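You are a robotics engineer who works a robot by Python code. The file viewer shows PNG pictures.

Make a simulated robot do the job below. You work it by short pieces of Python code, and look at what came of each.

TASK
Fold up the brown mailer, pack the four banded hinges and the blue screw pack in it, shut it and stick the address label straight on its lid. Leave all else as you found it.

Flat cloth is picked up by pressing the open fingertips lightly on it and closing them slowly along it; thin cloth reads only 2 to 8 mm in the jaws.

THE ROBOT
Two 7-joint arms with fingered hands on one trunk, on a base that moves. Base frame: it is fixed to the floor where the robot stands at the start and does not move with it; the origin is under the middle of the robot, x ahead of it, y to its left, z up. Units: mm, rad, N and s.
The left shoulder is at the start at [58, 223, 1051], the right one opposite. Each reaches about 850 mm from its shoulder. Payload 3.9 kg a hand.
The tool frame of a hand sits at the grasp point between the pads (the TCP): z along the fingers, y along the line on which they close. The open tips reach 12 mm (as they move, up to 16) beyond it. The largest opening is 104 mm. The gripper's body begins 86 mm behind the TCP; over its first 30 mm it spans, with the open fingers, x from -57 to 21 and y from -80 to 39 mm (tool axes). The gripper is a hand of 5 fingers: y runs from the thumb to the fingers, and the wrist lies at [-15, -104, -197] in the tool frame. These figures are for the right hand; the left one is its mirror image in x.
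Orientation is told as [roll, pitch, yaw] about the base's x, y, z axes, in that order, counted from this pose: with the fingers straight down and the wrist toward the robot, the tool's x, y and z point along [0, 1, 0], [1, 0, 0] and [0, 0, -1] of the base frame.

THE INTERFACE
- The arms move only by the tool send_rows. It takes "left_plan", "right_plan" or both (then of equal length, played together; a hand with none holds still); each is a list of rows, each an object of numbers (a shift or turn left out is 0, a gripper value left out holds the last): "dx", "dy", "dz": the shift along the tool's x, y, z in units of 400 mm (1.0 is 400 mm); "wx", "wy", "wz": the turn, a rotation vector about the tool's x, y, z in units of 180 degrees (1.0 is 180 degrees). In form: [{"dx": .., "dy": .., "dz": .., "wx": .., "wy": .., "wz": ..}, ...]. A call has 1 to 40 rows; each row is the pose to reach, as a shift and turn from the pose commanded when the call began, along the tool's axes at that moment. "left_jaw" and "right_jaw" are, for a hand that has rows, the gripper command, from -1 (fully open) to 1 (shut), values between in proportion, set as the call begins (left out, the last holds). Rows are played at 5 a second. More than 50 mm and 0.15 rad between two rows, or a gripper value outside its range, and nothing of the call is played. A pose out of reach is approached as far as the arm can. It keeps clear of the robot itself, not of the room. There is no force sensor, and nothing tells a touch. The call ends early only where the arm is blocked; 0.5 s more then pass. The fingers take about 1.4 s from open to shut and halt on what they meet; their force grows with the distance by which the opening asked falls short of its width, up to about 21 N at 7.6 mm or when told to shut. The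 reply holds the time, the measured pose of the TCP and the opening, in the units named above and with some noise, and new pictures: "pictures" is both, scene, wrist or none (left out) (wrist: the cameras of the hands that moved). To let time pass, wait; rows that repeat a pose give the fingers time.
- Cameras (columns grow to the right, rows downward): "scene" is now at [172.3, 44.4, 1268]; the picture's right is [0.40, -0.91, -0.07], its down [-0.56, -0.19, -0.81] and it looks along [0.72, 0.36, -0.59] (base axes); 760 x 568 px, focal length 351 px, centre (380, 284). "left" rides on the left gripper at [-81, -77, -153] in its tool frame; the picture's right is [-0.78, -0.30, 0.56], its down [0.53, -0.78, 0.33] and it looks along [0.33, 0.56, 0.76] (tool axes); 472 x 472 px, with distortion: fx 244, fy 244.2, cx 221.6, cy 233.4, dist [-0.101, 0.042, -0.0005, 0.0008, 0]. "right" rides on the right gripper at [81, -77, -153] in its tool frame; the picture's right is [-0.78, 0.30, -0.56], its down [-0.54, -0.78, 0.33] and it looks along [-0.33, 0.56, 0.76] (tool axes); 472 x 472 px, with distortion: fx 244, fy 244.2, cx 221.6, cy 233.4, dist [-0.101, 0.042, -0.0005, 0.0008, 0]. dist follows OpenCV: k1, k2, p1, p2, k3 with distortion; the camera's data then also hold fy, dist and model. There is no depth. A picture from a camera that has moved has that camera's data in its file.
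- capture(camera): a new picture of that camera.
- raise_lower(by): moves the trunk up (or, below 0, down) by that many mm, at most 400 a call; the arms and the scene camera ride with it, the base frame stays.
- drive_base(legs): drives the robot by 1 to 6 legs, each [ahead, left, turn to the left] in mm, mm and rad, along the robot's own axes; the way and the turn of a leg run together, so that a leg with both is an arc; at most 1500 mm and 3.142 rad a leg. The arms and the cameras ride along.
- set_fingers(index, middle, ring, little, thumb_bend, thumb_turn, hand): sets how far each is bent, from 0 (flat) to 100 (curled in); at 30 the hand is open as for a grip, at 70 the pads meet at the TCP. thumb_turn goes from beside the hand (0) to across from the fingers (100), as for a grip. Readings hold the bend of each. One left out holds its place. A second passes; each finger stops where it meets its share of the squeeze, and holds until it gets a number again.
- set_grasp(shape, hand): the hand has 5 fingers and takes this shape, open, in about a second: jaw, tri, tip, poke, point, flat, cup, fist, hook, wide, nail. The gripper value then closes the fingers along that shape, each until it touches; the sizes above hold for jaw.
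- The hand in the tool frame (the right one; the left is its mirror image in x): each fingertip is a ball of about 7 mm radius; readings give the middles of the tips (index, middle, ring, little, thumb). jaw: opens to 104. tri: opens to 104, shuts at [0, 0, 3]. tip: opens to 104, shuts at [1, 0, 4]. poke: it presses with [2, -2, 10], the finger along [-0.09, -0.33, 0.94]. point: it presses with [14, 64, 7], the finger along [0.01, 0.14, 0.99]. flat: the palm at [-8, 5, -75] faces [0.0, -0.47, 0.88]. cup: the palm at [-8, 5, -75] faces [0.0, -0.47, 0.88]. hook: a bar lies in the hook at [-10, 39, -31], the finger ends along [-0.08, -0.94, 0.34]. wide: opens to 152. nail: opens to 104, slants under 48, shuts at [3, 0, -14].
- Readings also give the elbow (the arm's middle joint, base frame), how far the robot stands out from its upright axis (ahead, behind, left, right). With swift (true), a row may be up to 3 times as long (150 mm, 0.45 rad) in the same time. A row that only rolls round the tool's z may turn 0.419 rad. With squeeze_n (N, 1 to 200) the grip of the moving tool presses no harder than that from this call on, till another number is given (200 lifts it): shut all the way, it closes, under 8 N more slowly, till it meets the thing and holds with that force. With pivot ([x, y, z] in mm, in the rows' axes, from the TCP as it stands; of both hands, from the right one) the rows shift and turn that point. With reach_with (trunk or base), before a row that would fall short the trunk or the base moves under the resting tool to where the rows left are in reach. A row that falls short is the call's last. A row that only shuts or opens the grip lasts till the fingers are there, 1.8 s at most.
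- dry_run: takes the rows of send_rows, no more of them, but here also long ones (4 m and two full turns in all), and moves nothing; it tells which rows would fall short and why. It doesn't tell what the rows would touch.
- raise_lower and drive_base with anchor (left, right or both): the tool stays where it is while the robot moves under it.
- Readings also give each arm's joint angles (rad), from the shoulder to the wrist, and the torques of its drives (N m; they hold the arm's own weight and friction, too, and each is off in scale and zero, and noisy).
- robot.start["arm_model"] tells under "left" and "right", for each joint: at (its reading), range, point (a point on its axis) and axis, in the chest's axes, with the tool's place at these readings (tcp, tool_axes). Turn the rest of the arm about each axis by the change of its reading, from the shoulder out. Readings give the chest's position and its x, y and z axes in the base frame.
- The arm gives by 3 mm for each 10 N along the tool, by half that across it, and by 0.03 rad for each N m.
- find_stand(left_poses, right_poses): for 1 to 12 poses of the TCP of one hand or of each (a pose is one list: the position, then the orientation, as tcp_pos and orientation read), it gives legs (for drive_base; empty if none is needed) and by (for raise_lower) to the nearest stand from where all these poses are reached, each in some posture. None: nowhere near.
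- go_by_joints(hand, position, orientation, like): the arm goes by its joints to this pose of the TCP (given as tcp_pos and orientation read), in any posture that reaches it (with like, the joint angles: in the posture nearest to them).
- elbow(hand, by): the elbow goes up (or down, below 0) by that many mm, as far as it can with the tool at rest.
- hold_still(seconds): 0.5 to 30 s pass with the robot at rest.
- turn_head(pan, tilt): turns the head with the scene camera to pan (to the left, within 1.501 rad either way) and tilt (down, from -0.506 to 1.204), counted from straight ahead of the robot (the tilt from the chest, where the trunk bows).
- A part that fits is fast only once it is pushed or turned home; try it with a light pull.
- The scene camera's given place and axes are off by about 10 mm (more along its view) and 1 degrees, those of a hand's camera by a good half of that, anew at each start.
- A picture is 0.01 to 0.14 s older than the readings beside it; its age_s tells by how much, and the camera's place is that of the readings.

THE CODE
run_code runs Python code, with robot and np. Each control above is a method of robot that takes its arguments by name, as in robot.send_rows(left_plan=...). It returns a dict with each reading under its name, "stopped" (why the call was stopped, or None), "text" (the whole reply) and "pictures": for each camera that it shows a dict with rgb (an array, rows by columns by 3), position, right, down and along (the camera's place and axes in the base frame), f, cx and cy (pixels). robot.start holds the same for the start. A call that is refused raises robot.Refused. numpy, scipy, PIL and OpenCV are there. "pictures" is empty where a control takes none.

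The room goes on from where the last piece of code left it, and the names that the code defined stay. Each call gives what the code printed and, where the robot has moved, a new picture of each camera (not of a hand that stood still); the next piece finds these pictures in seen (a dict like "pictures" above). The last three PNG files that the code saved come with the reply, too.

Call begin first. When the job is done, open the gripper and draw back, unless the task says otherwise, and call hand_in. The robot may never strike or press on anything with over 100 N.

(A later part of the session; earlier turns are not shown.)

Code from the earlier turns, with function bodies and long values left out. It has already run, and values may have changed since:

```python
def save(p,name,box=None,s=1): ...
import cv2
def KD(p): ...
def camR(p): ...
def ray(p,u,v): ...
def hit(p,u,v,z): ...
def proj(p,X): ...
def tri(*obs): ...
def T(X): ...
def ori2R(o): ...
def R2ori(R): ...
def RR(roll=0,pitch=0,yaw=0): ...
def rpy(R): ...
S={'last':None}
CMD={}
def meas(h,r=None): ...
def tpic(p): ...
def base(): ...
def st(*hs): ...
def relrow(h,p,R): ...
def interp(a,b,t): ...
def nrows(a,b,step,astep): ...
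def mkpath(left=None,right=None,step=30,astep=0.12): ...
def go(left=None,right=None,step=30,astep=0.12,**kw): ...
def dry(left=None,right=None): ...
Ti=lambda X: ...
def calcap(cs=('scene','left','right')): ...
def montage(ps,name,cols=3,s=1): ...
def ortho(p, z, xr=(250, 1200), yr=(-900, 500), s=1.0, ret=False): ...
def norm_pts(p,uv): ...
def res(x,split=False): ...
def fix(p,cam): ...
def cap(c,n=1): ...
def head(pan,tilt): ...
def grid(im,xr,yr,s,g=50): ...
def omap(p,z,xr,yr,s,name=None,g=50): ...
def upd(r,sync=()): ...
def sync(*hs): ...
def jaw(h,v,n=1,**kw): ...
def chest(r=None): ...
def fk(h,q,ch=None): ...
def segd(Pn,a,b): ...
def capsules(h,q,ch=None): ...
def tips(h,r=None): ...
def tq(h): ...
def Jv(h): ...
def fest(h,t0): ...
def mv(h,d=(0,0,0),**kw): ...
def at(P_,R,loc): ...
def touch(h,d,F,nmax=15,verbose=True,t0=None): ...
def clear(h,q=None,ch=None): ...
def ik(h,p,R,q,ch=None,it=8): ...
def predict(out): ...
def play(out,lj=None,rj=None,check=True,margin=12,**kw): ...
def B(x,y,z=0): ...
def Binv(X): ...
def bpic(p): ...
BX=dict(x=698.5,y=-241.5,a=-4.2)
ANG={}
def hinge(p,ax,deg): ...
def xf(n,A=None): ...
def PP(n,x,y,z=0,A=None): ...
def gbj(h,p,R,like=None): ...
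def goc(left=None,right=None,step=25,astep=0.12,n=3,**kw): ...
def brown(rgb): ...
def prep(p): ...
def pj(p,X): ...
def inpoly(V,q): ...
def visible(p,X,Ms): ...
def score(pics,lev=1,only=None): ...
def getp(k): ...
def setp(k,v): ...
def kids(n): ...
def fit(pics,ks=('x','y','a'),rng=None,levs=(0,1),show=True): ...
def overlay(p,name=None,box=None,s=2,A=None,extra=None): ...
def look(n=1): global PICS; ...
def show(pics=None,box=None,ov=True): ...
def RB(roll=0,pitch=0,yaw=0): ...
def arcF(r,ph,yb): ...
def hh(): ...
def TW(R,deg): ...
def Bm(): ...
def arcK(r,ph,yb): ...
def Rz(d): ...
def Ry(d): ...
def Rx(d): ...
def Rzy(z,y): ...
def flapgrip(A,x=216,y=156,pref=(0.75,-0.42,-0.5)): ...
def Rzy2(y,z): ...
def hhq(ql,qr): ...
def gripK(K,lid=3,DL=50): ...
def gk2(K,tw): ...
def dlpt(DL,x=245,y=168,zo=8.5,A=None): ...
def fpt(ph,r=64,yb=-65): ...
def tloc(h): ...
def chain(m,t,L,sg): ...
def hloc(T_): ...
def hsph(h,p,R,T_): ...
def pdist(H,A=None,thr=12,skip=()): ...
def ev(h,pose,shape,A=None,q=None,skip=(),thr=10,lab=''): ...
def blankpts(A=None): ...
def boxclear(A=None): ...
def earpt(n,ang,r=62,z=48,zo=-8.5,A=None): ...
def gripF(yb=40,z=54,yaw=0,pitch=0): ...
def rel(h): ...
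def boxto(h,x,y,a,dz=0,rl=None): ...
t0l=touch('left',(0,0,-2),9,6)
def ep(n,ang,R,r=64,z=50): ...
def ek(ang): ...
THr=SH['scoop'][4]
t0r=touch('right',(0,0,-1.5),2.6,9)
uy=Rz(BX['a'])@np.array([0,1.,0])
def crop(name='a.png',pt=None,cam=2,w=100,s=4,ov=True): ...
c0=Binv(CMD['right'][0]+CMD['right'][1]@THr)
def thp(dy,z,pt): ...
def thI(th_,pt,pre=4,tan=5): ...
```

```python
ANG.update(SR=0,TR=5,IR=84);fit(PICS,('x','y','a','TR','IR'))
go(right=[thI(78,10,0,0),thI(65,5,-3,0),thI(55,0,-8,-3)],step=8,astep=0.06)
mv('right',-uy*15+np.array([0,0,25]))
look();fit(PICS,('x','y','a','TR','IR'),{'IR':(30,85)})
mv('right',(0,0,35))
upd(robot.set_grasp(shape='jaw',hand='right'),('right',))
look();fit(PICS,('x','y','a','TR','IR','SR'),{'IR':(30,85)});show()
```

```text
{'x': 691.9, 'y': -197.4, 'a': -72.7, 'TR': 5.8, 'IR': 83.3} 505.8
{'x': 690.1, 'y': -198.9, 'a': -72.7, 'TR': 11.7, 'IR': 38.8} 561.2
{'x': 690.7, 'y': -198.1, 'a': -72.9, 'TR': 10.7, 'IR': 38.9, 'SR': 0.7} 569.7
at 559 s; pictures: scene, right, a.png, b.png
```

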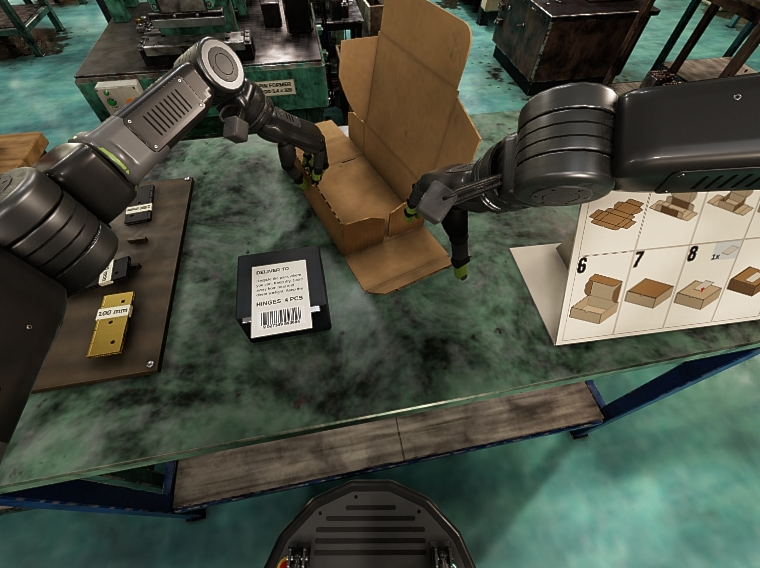

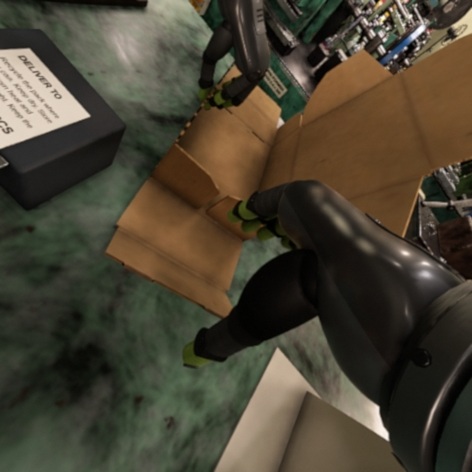

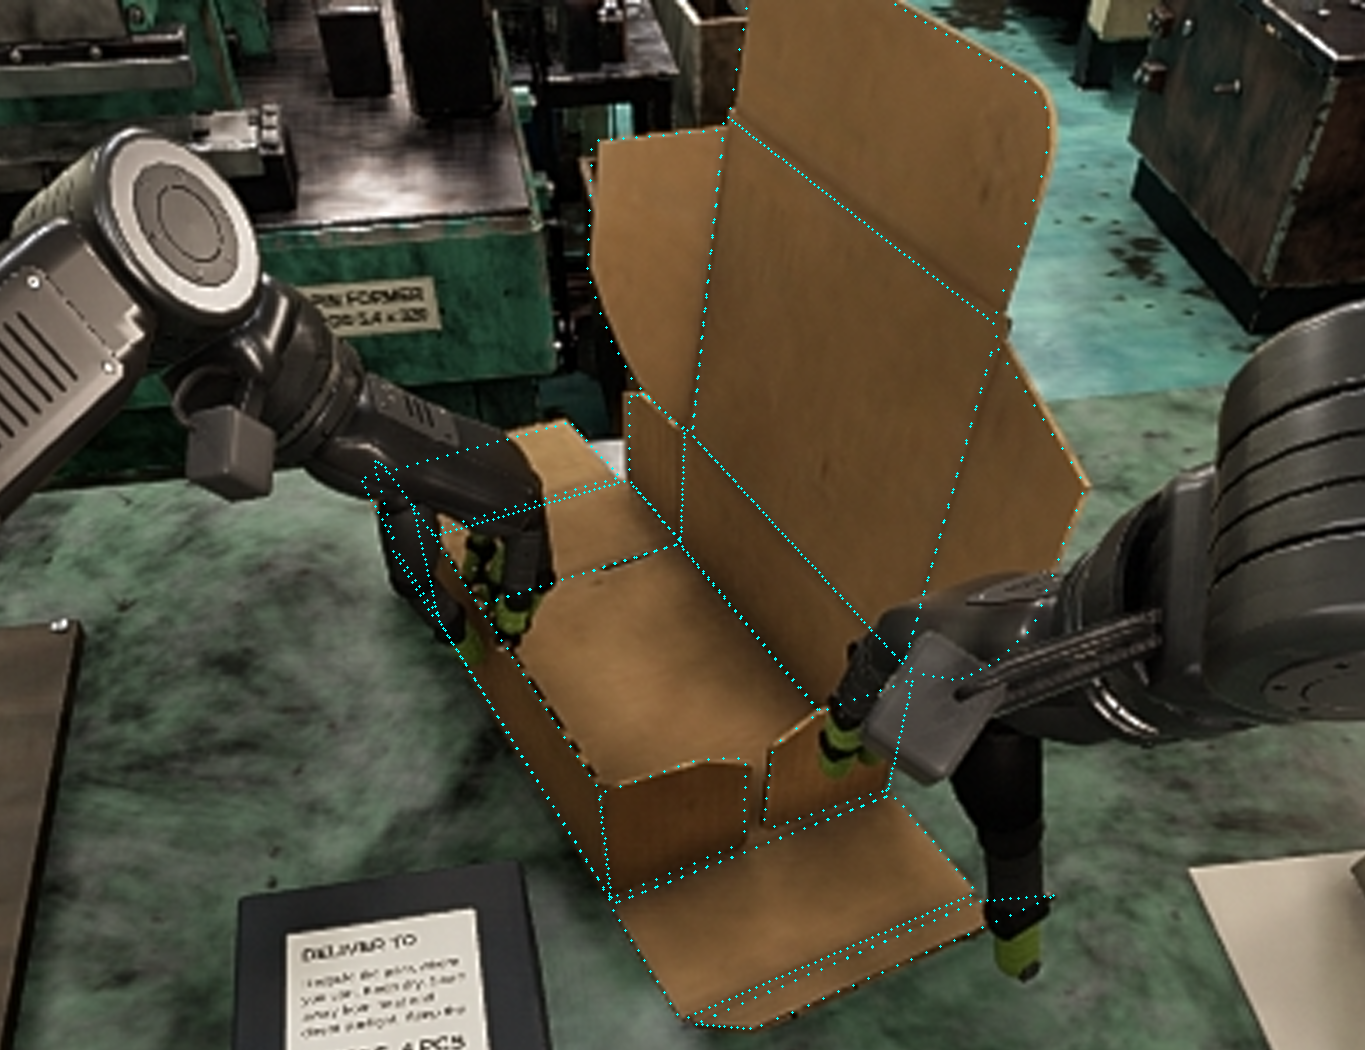

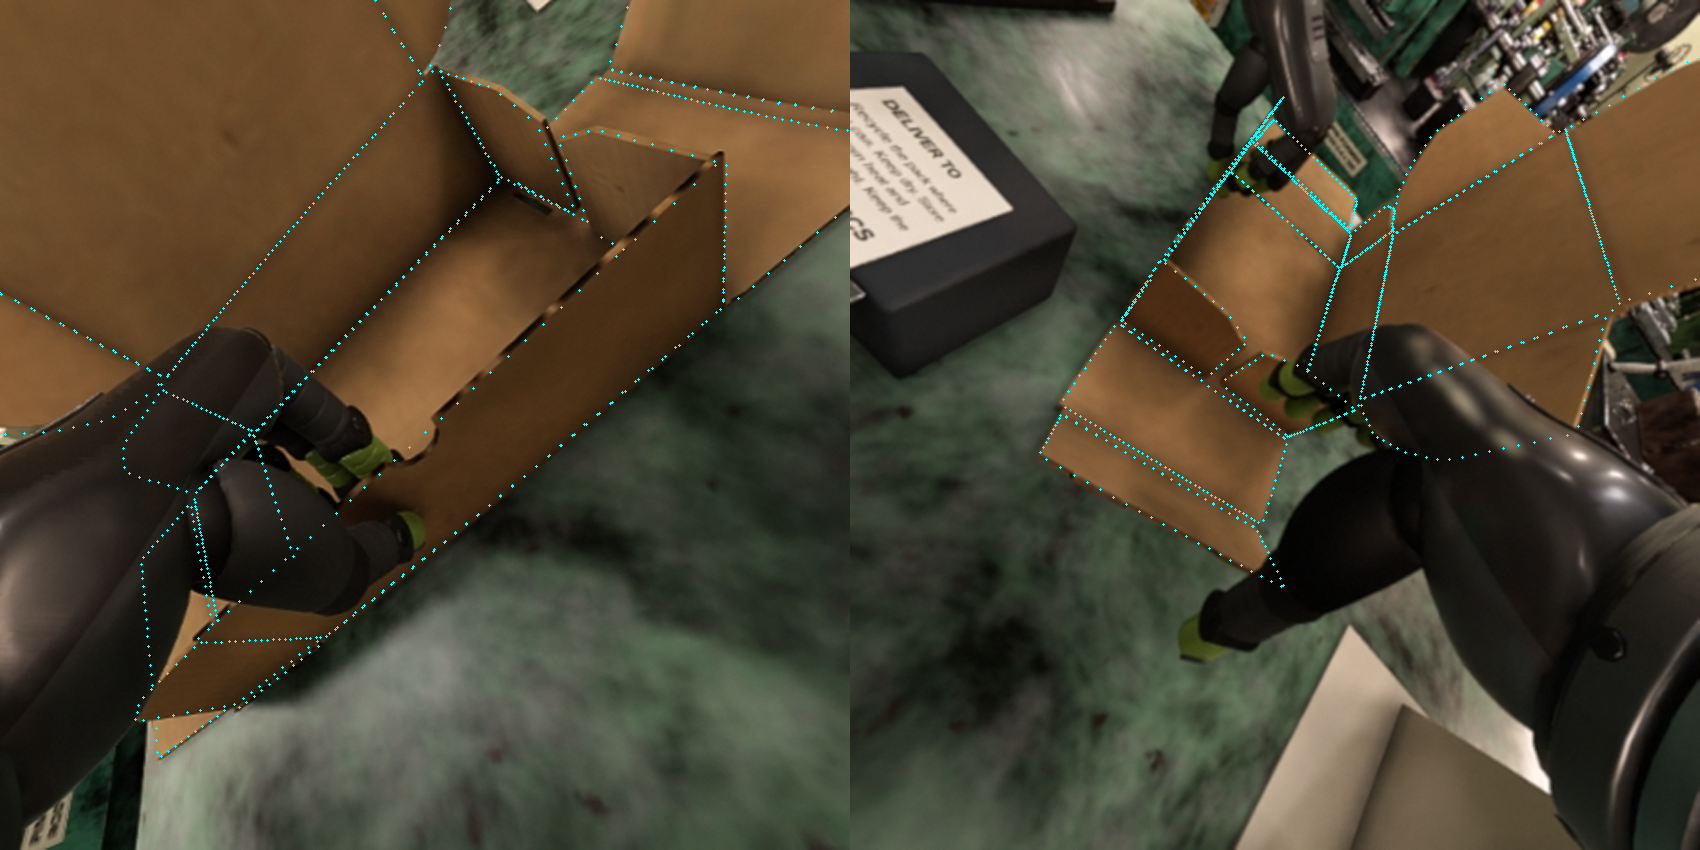

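```python
def pinI(Sa,fold,pt,xb=-6,r=58,side='R'):
    A=dict(ANG,**{'S'+side:Sa,'T'+side:fold*0.25,'I'+side:fold*0.75});sg=-1 if side=='R' else 1
    return at(PP('I'+side,xb,sg*(209.5+r),0,A),RB(0,pt,-90*sg),[0,0,3]),A
SEQ=[(0,50,-25),(12,50,-20),(25,50,-13),(40,48,-4),(55,45,5),(70,42,13),(80,40,18),(89,38,21)]
q=None
for s in SEQ:
    g,A=pinI(*s);q=ev('right',g,'shut',A,q,skip=(0,1,2,3,4,10,11,12,13,14),lab=str(s));print('   hh',hhq(S['last']['left_joint angles'],q))
g,A=pinI(*SEQ[0])
jaw('right',0.0,3)
print(pdist(hsph('right',*g,tloc('right'))))
goc(right=[(g[0]-g[1][:,2]*45+[0,0,15],g[1]),(g[0]-g[1][:,2]*20+[0,0,3],g[1]),g],step=15,n=4)
print(jaw('right',1,5,squeeze_n=7))
look();fit(PICS,('x','y','a','TR','IR','SR'));show()
```

```text
(0, 50, -25) right [ 452. -265.  848.] e0.000 [ 1.8  0.8 -2.1  2.3  0.1 -0.9  1.7] [ 92 123  84] {}
   hh 247
(12, 50, -20) right [ 464. -262.  872.] e0.000 [ 2.   0.8 -2.1  2.3  0.4 -0.9  1.6] [ 98 130 111] {}
   hh 226
(25, 50, -13) right [ 482. -256.  895.] e0.002 [ 2.1  0.7 -2.1  2.2  0.7 -0.8  1.4] [103 144 137] {}
   hh 201
(40, 48, -4) right [ 506. -249.  916.] e0.000 [ 2.3  0.5 -2.1  2.   1.2 -0.7  1.2] [109 147 160] {}
   hh 172
(55, 45, 5) right [ 534. -240.  929.] e0.000 [ 2.3  0.4 -2.1  1.7  1.6 -0.8  0.8] [112 149 173] {}
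   hh 146
(70, 42, 13) right [ 564. -231.  936.] e0.000 [ 2.2  0.3 -2.1  1.4  1.9 -1.   0.6] [115 153 178] {}
   hh 114
(80, 40, 18) right [ 585. -224.  936.] e0.000 [ 2.1  0.2 -2.1  1.2  2.  -1.1  0.4] [106 158 176] {}
   hh 91
(89, 38, 21) right [ 603. -219.  933.] e0.000 [ 2.1  0.1 -2.   1.   2.  -1.2  0.3] [101 163 172] {}
   hh 72
{}
0.3
{'x': 690.2, 'y': -198.4, 'a': -72.7, 'TR': 9.1, 'IR': 36.6, 'SR': 0.2} 525.5
at 569 s; pictures: scene, right, a.png, b.png
```

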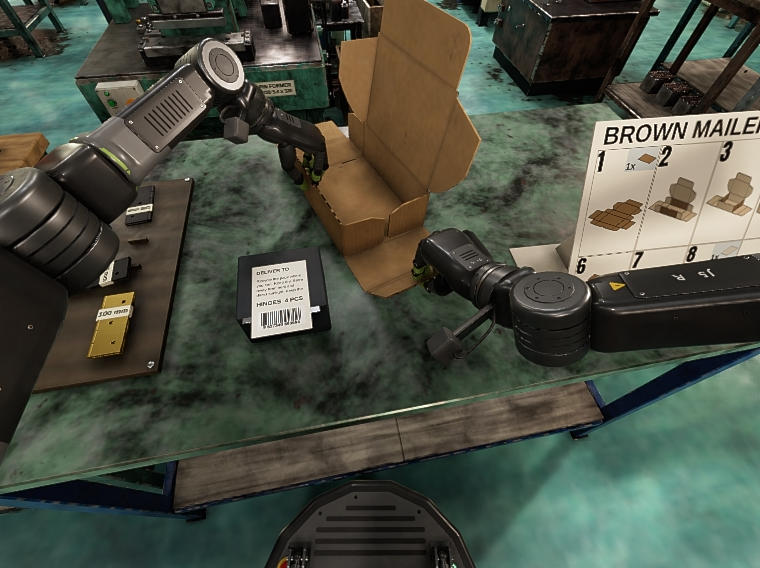

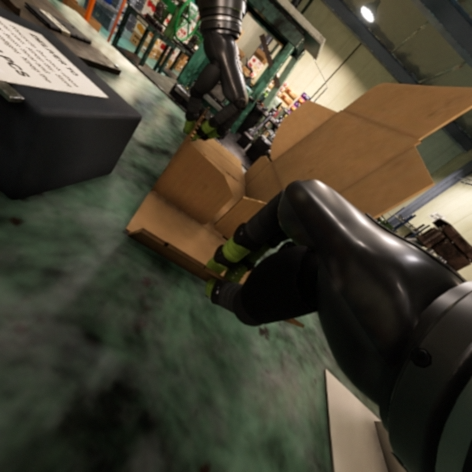

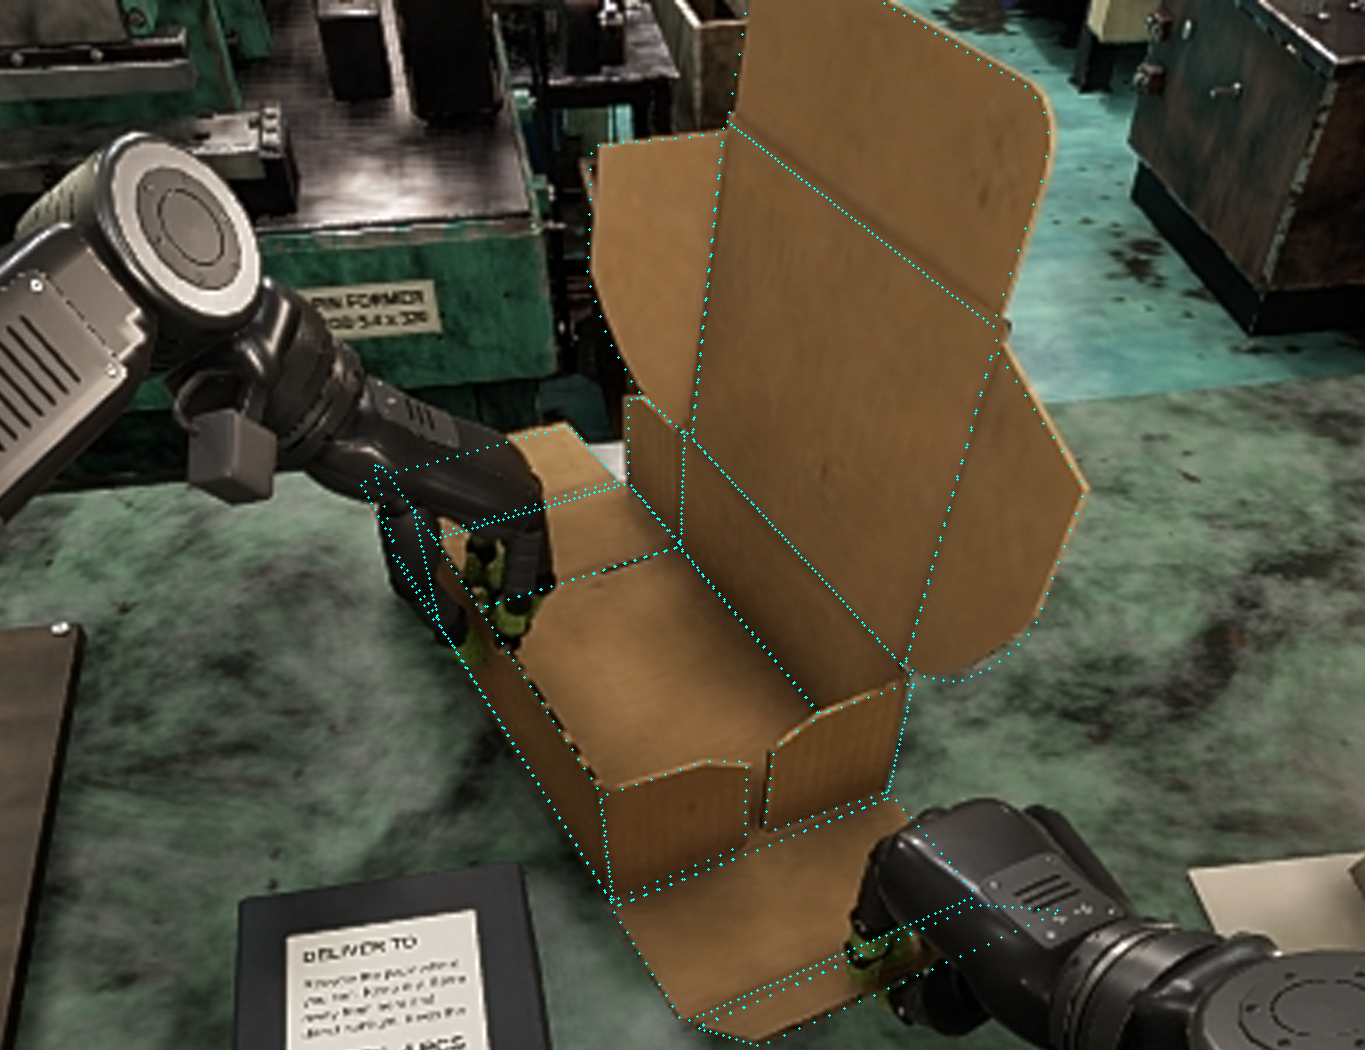

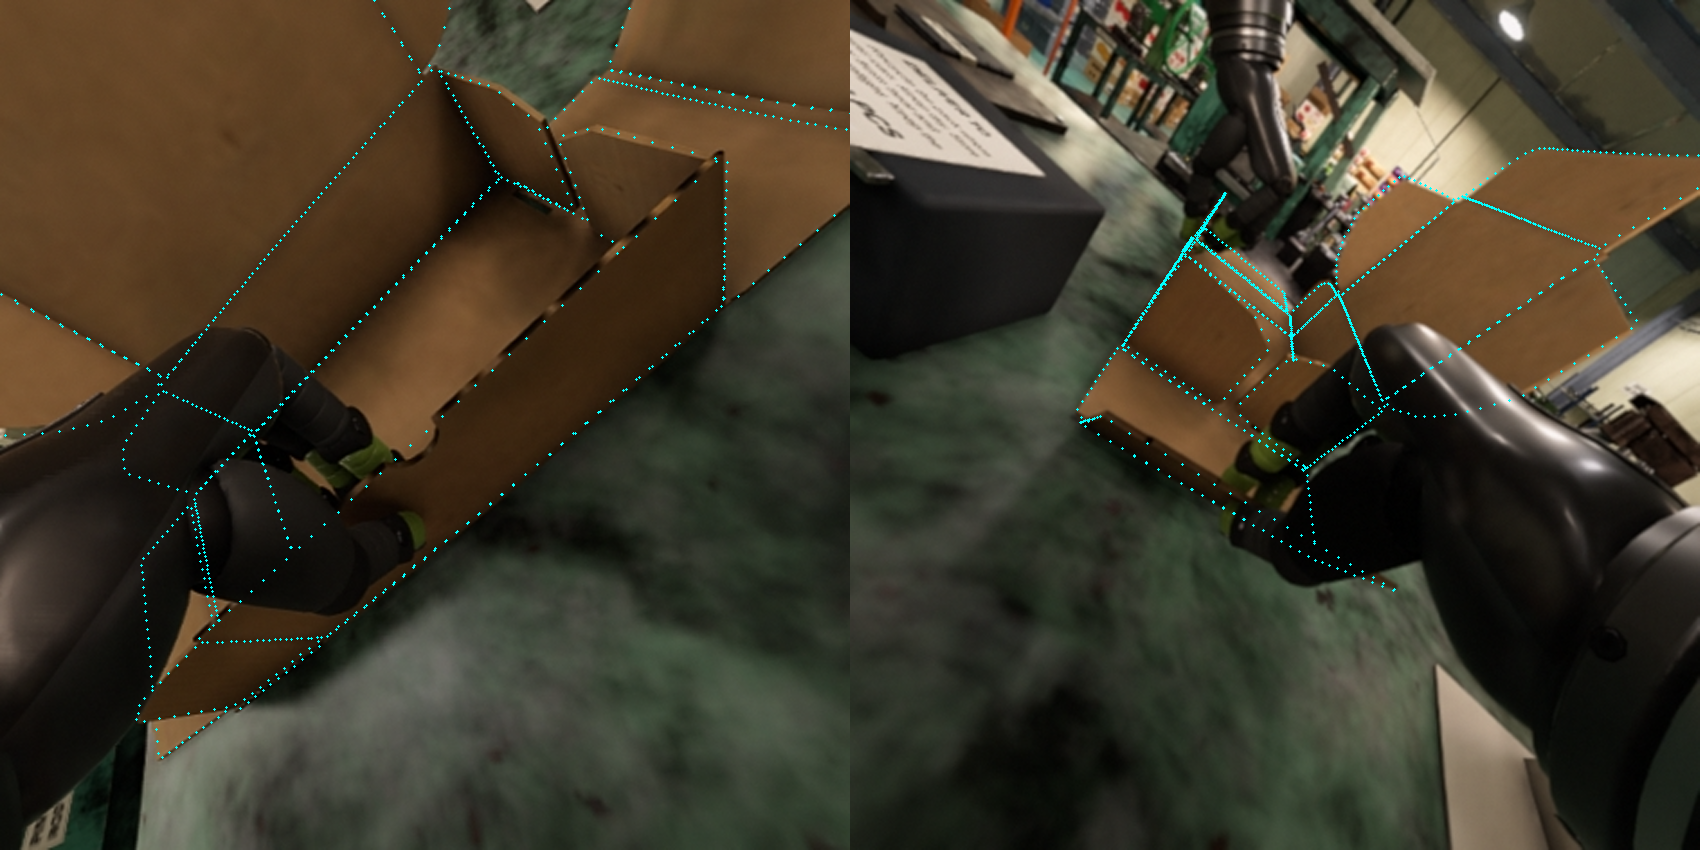

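```python
def bf(h,t0): return (Rz(-BX['a'])@fest(h,t0)).round(1)
t0r=tq('right')
for s in SEQ[1:5]:
    g,A=pinI(*s);go(right=g,step=10,astep=0.07);print(s,bf('right',t0r),bf('left',t0l),hh(),clear('right'))
ANG.update(A);look();fit(PICS,('x','y','a','TR','IR','SR','eFR','eKR'));show()
```

```text
(12, 50, -20) [-1.1 -2.1 -1. ] [0.1 1.5 8.6] 226 [ 97 132 112]
(25, 50, -13) [-1.  -2.1 -3.3] [0.4 0.7 8.1] 202 [100 148 140]
(40, 48, -4) [-1.3 -1.2 -7.6] [-0.3 -0.   8.5] 173 [107 151 161]
(55, 45, 5) [ -1.   -0.2 -11.9] [-1.   0.3  8.6] 147 [109 150 175]
{'x': 690.7, 'y': -198.3, 'a': -72.7, 'TR': 12.3, 'IR': 36.4, 'SR': 51.0, 'eFR': 90.9, 'eKR': 89.7} 481.6
at 573 s; pictures: scene, right, a.png, b.png
```

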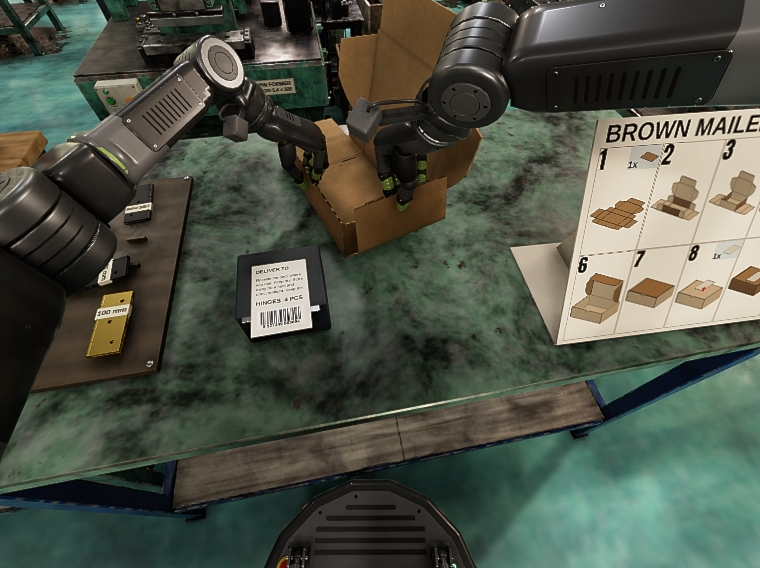

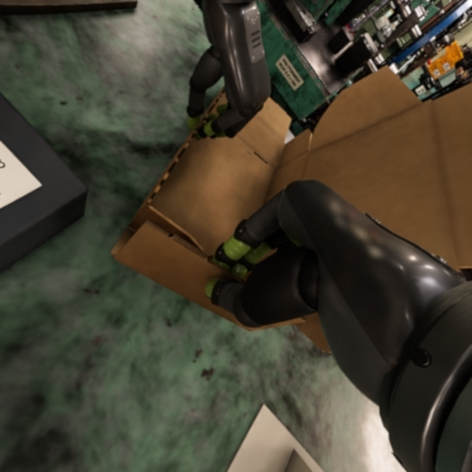

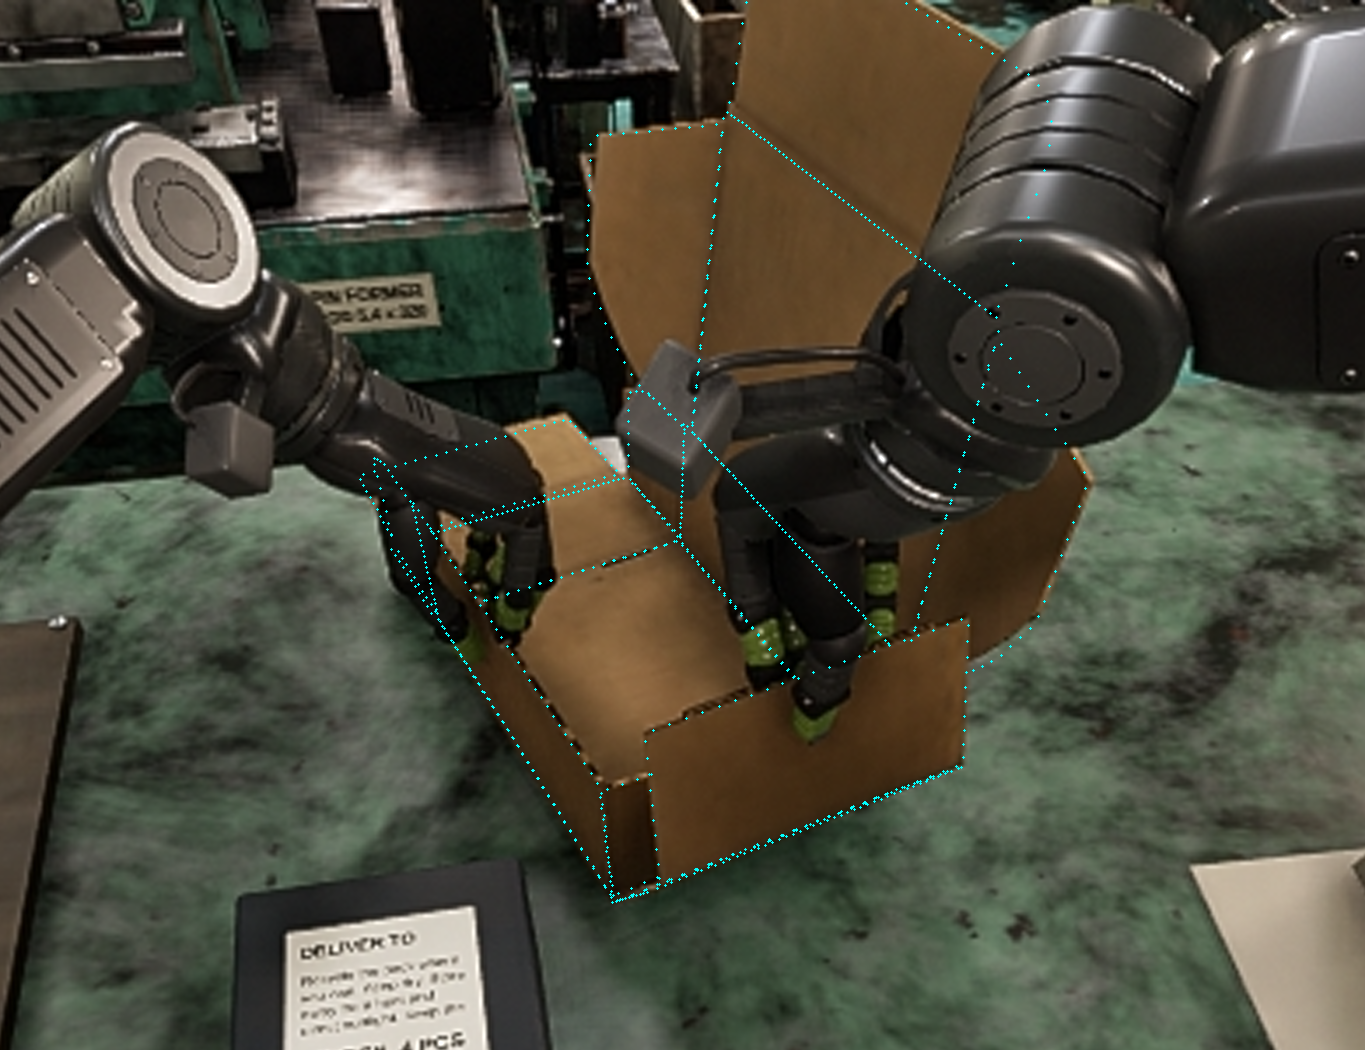

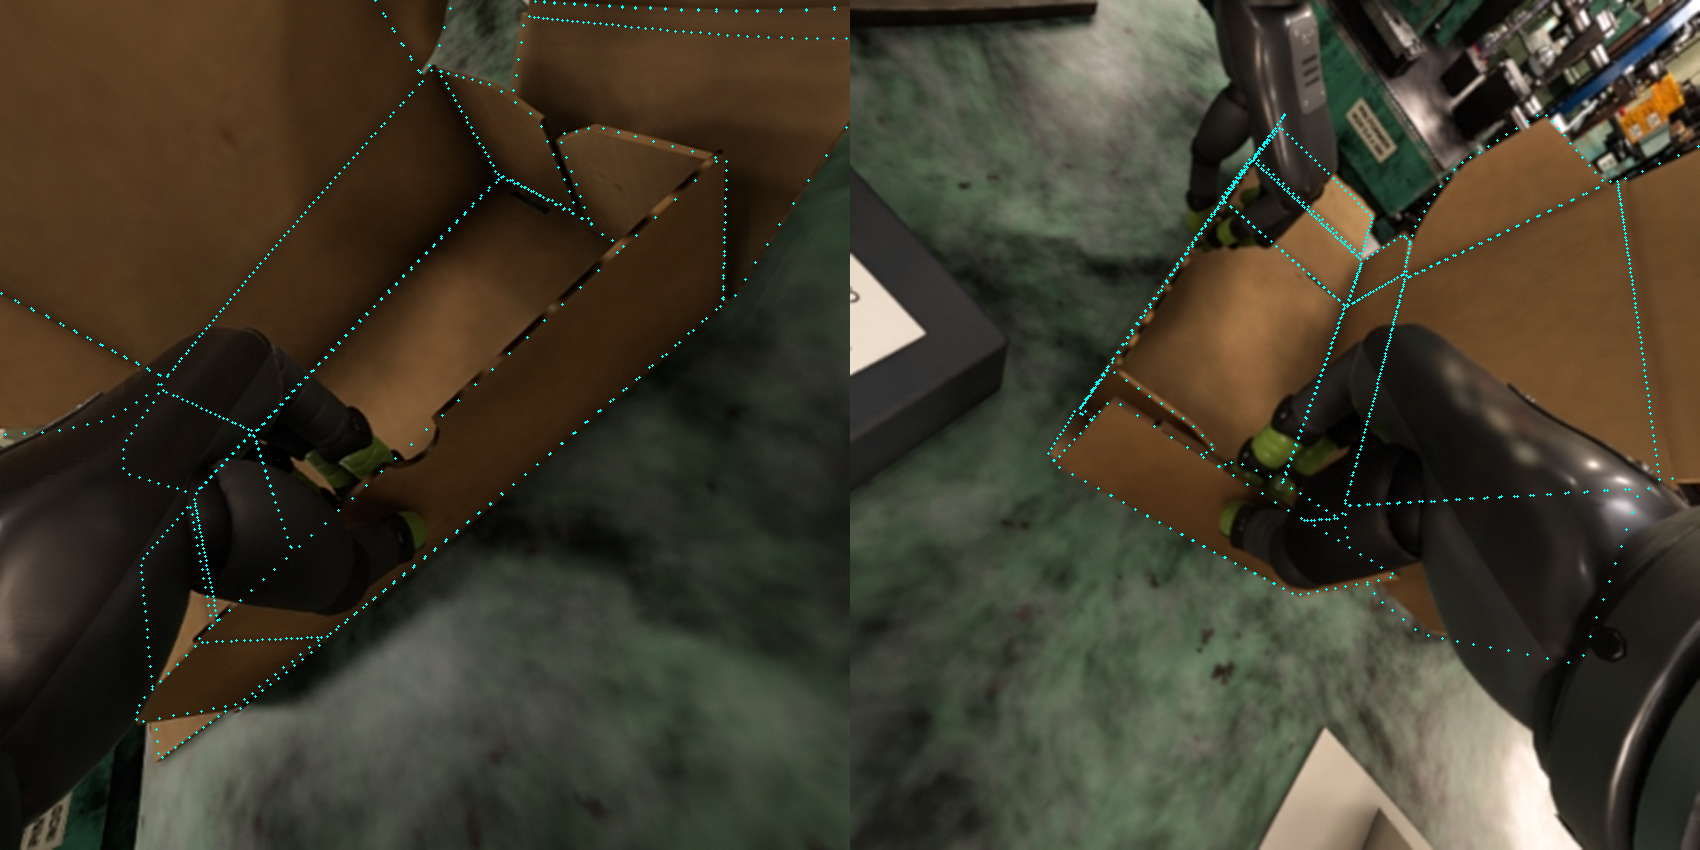

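```python
for s in [(70,44,13),(80,43,18),(90,42,21)]:
    g,A=pinI(*s);go(right=g,step=10,astep=0.07);print(s,bf('right',t0r),bf('left',t0l),hh(),clear('right'))
ANG.update({k:A[k] for k in ('SR','TR','IR')});look();fit(PICS,('x','y','a','TR','IR','SR','eFR','eKR','K'));show()
```

```text
(70, 44, 13) [ -1.2  -0.2 -13.3] [ 0.2 -0.2  8.1] 113 [109 154 179]
(80, 43, 18) [ -1.   -1.5 -13.6] [0.1 0.1 8.5] 90 [ 97 159 176]
(90, 42, 21) [ -0.7  -2.  -12.8] [-0.5 -0.1  8.8] 70 [ 92 165 172]
{'x': 690.9, 'y': -198.0, 'a': -72.7, 'TR': 11.7, 'IR': 34.2, 'SR': 84.9, 'eFR': 92.2, 'eKR': 90.4, 'K': 85.0} 495.8
at 577 s; pictures: scene, right, a.png, b.png
```

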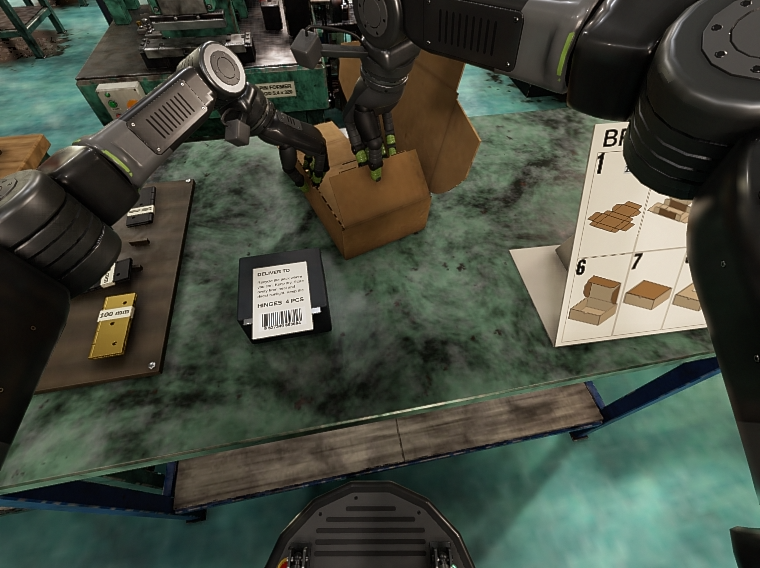

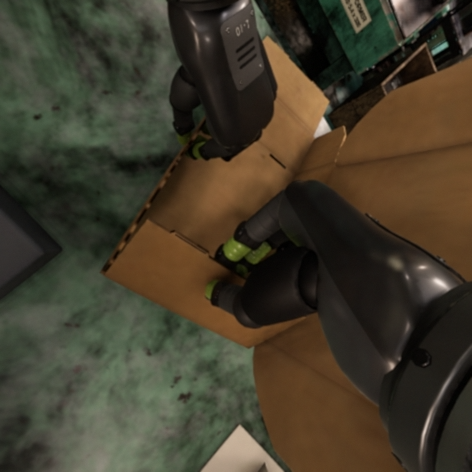

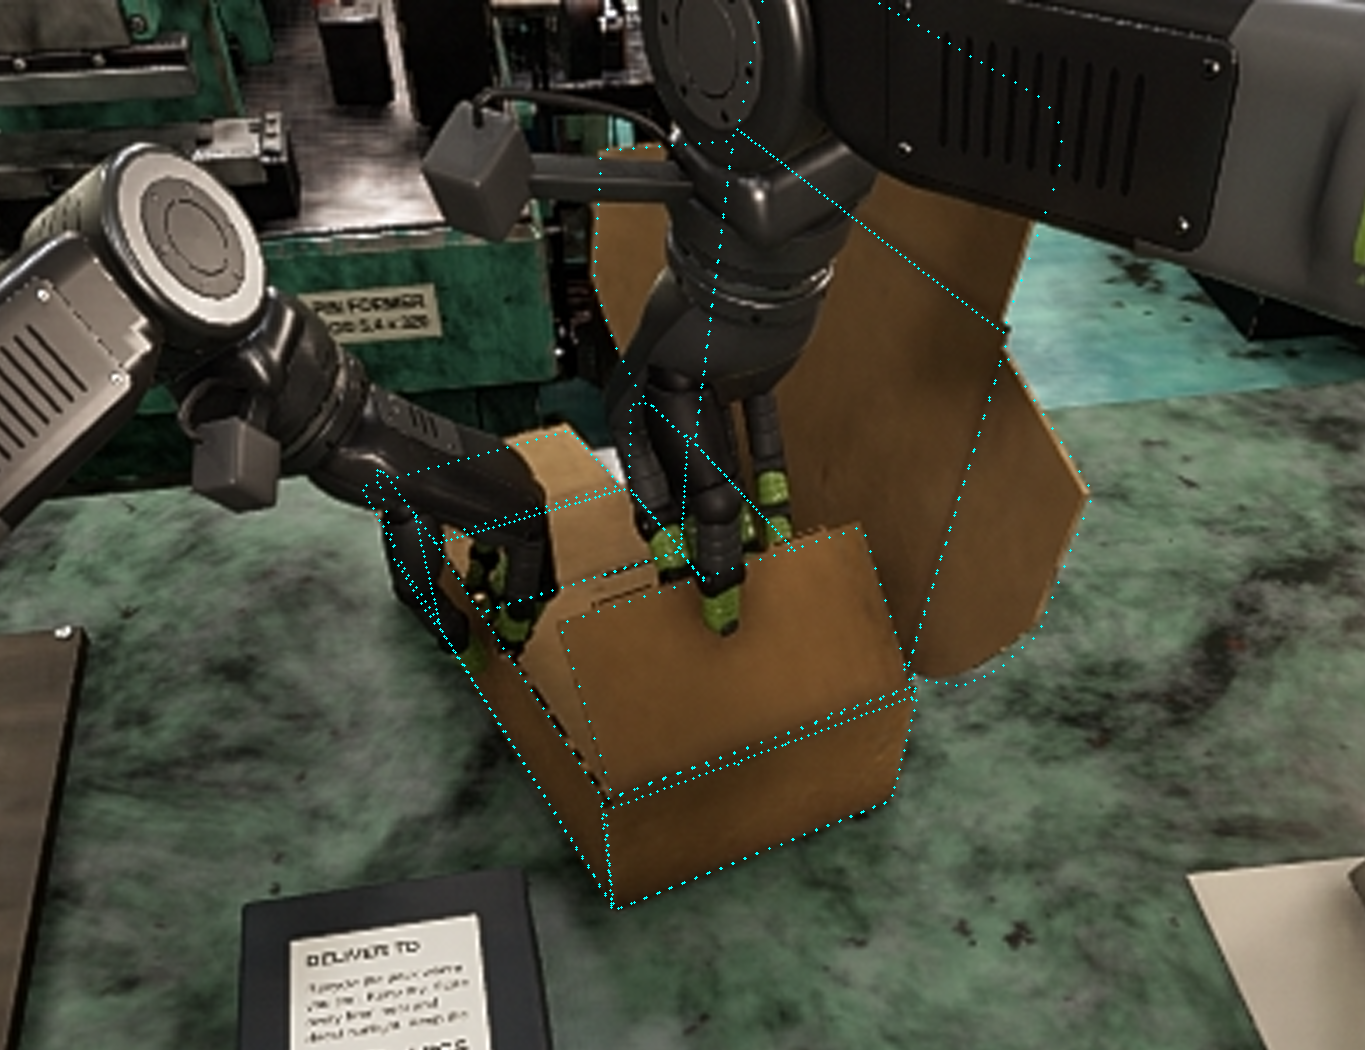

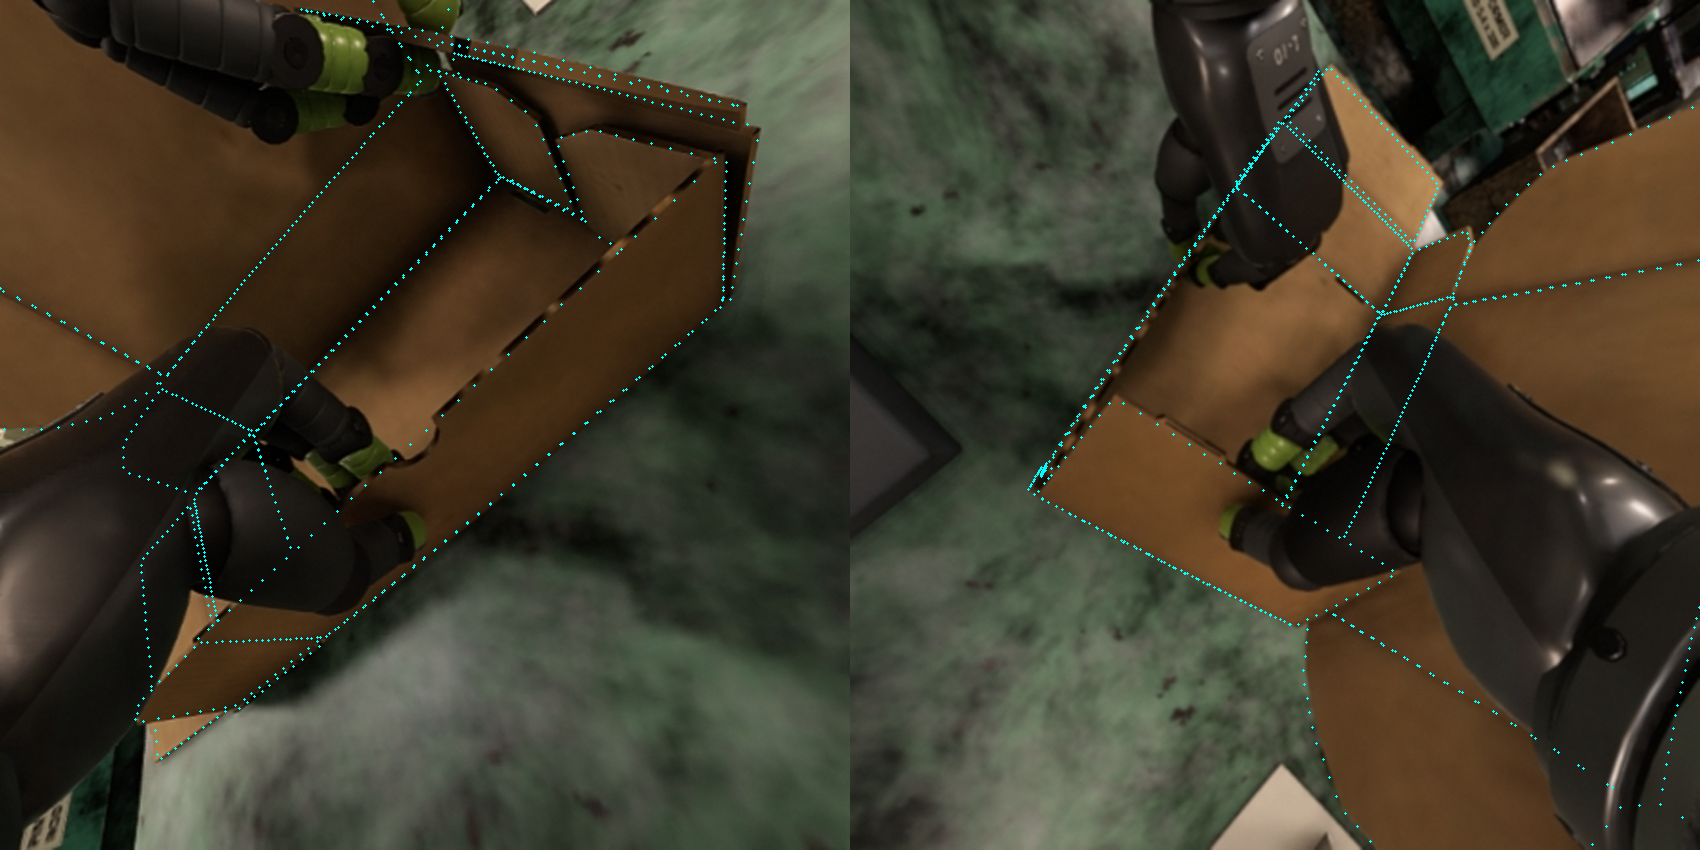

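```python
for s in [(96,41,22)]:
    g,A=pinI(*s);go(right=g,step=10,astep=0.07);print(s,bf('right',t0r),bf('left',t0l),hh(),clear('right'))
ANG['SR']=89;look();fit(PICS,('x','y','a','TR','IR','SR','eFR','eKR','K'))
go(right=[pinI(*s)[0] for s in [(80,43,17),(68,45,11),(58,46,7)]],step=12,astep=0.07)
jaw('right',-0.2,3)
mv('right',(0,0,45))
ANG['SR']=55;look();fit(PICS,('x','y','a','TR','IR','SR','eFR','eKR','K'),{'SR':(35,70)});show()
```

```text
(96, 41, 22) [ -2.3  -4.  -15. ] [0.9 0.6 7.8] 58 [ 92 167 165]
{'x': 691.4, 'y': -198.0, 'a': -72.8, 'TR': 11.3, 'IR': 39.1, 'SR': 87.5, 'eFR': 90.4, 'eKR': 86.9, 'K': 84.8} 460.4
{'x': 691.0, 'y': -197.3, 'a': -72.7, 'TR': 10.0, 'IR': 39.6, 'SR': 53.3, 'eFR': 89.4, 'eKR': 89.6, 'K': 85.4} 525.2
at 583 s; pictures: scene, right, a.png, b.png
```

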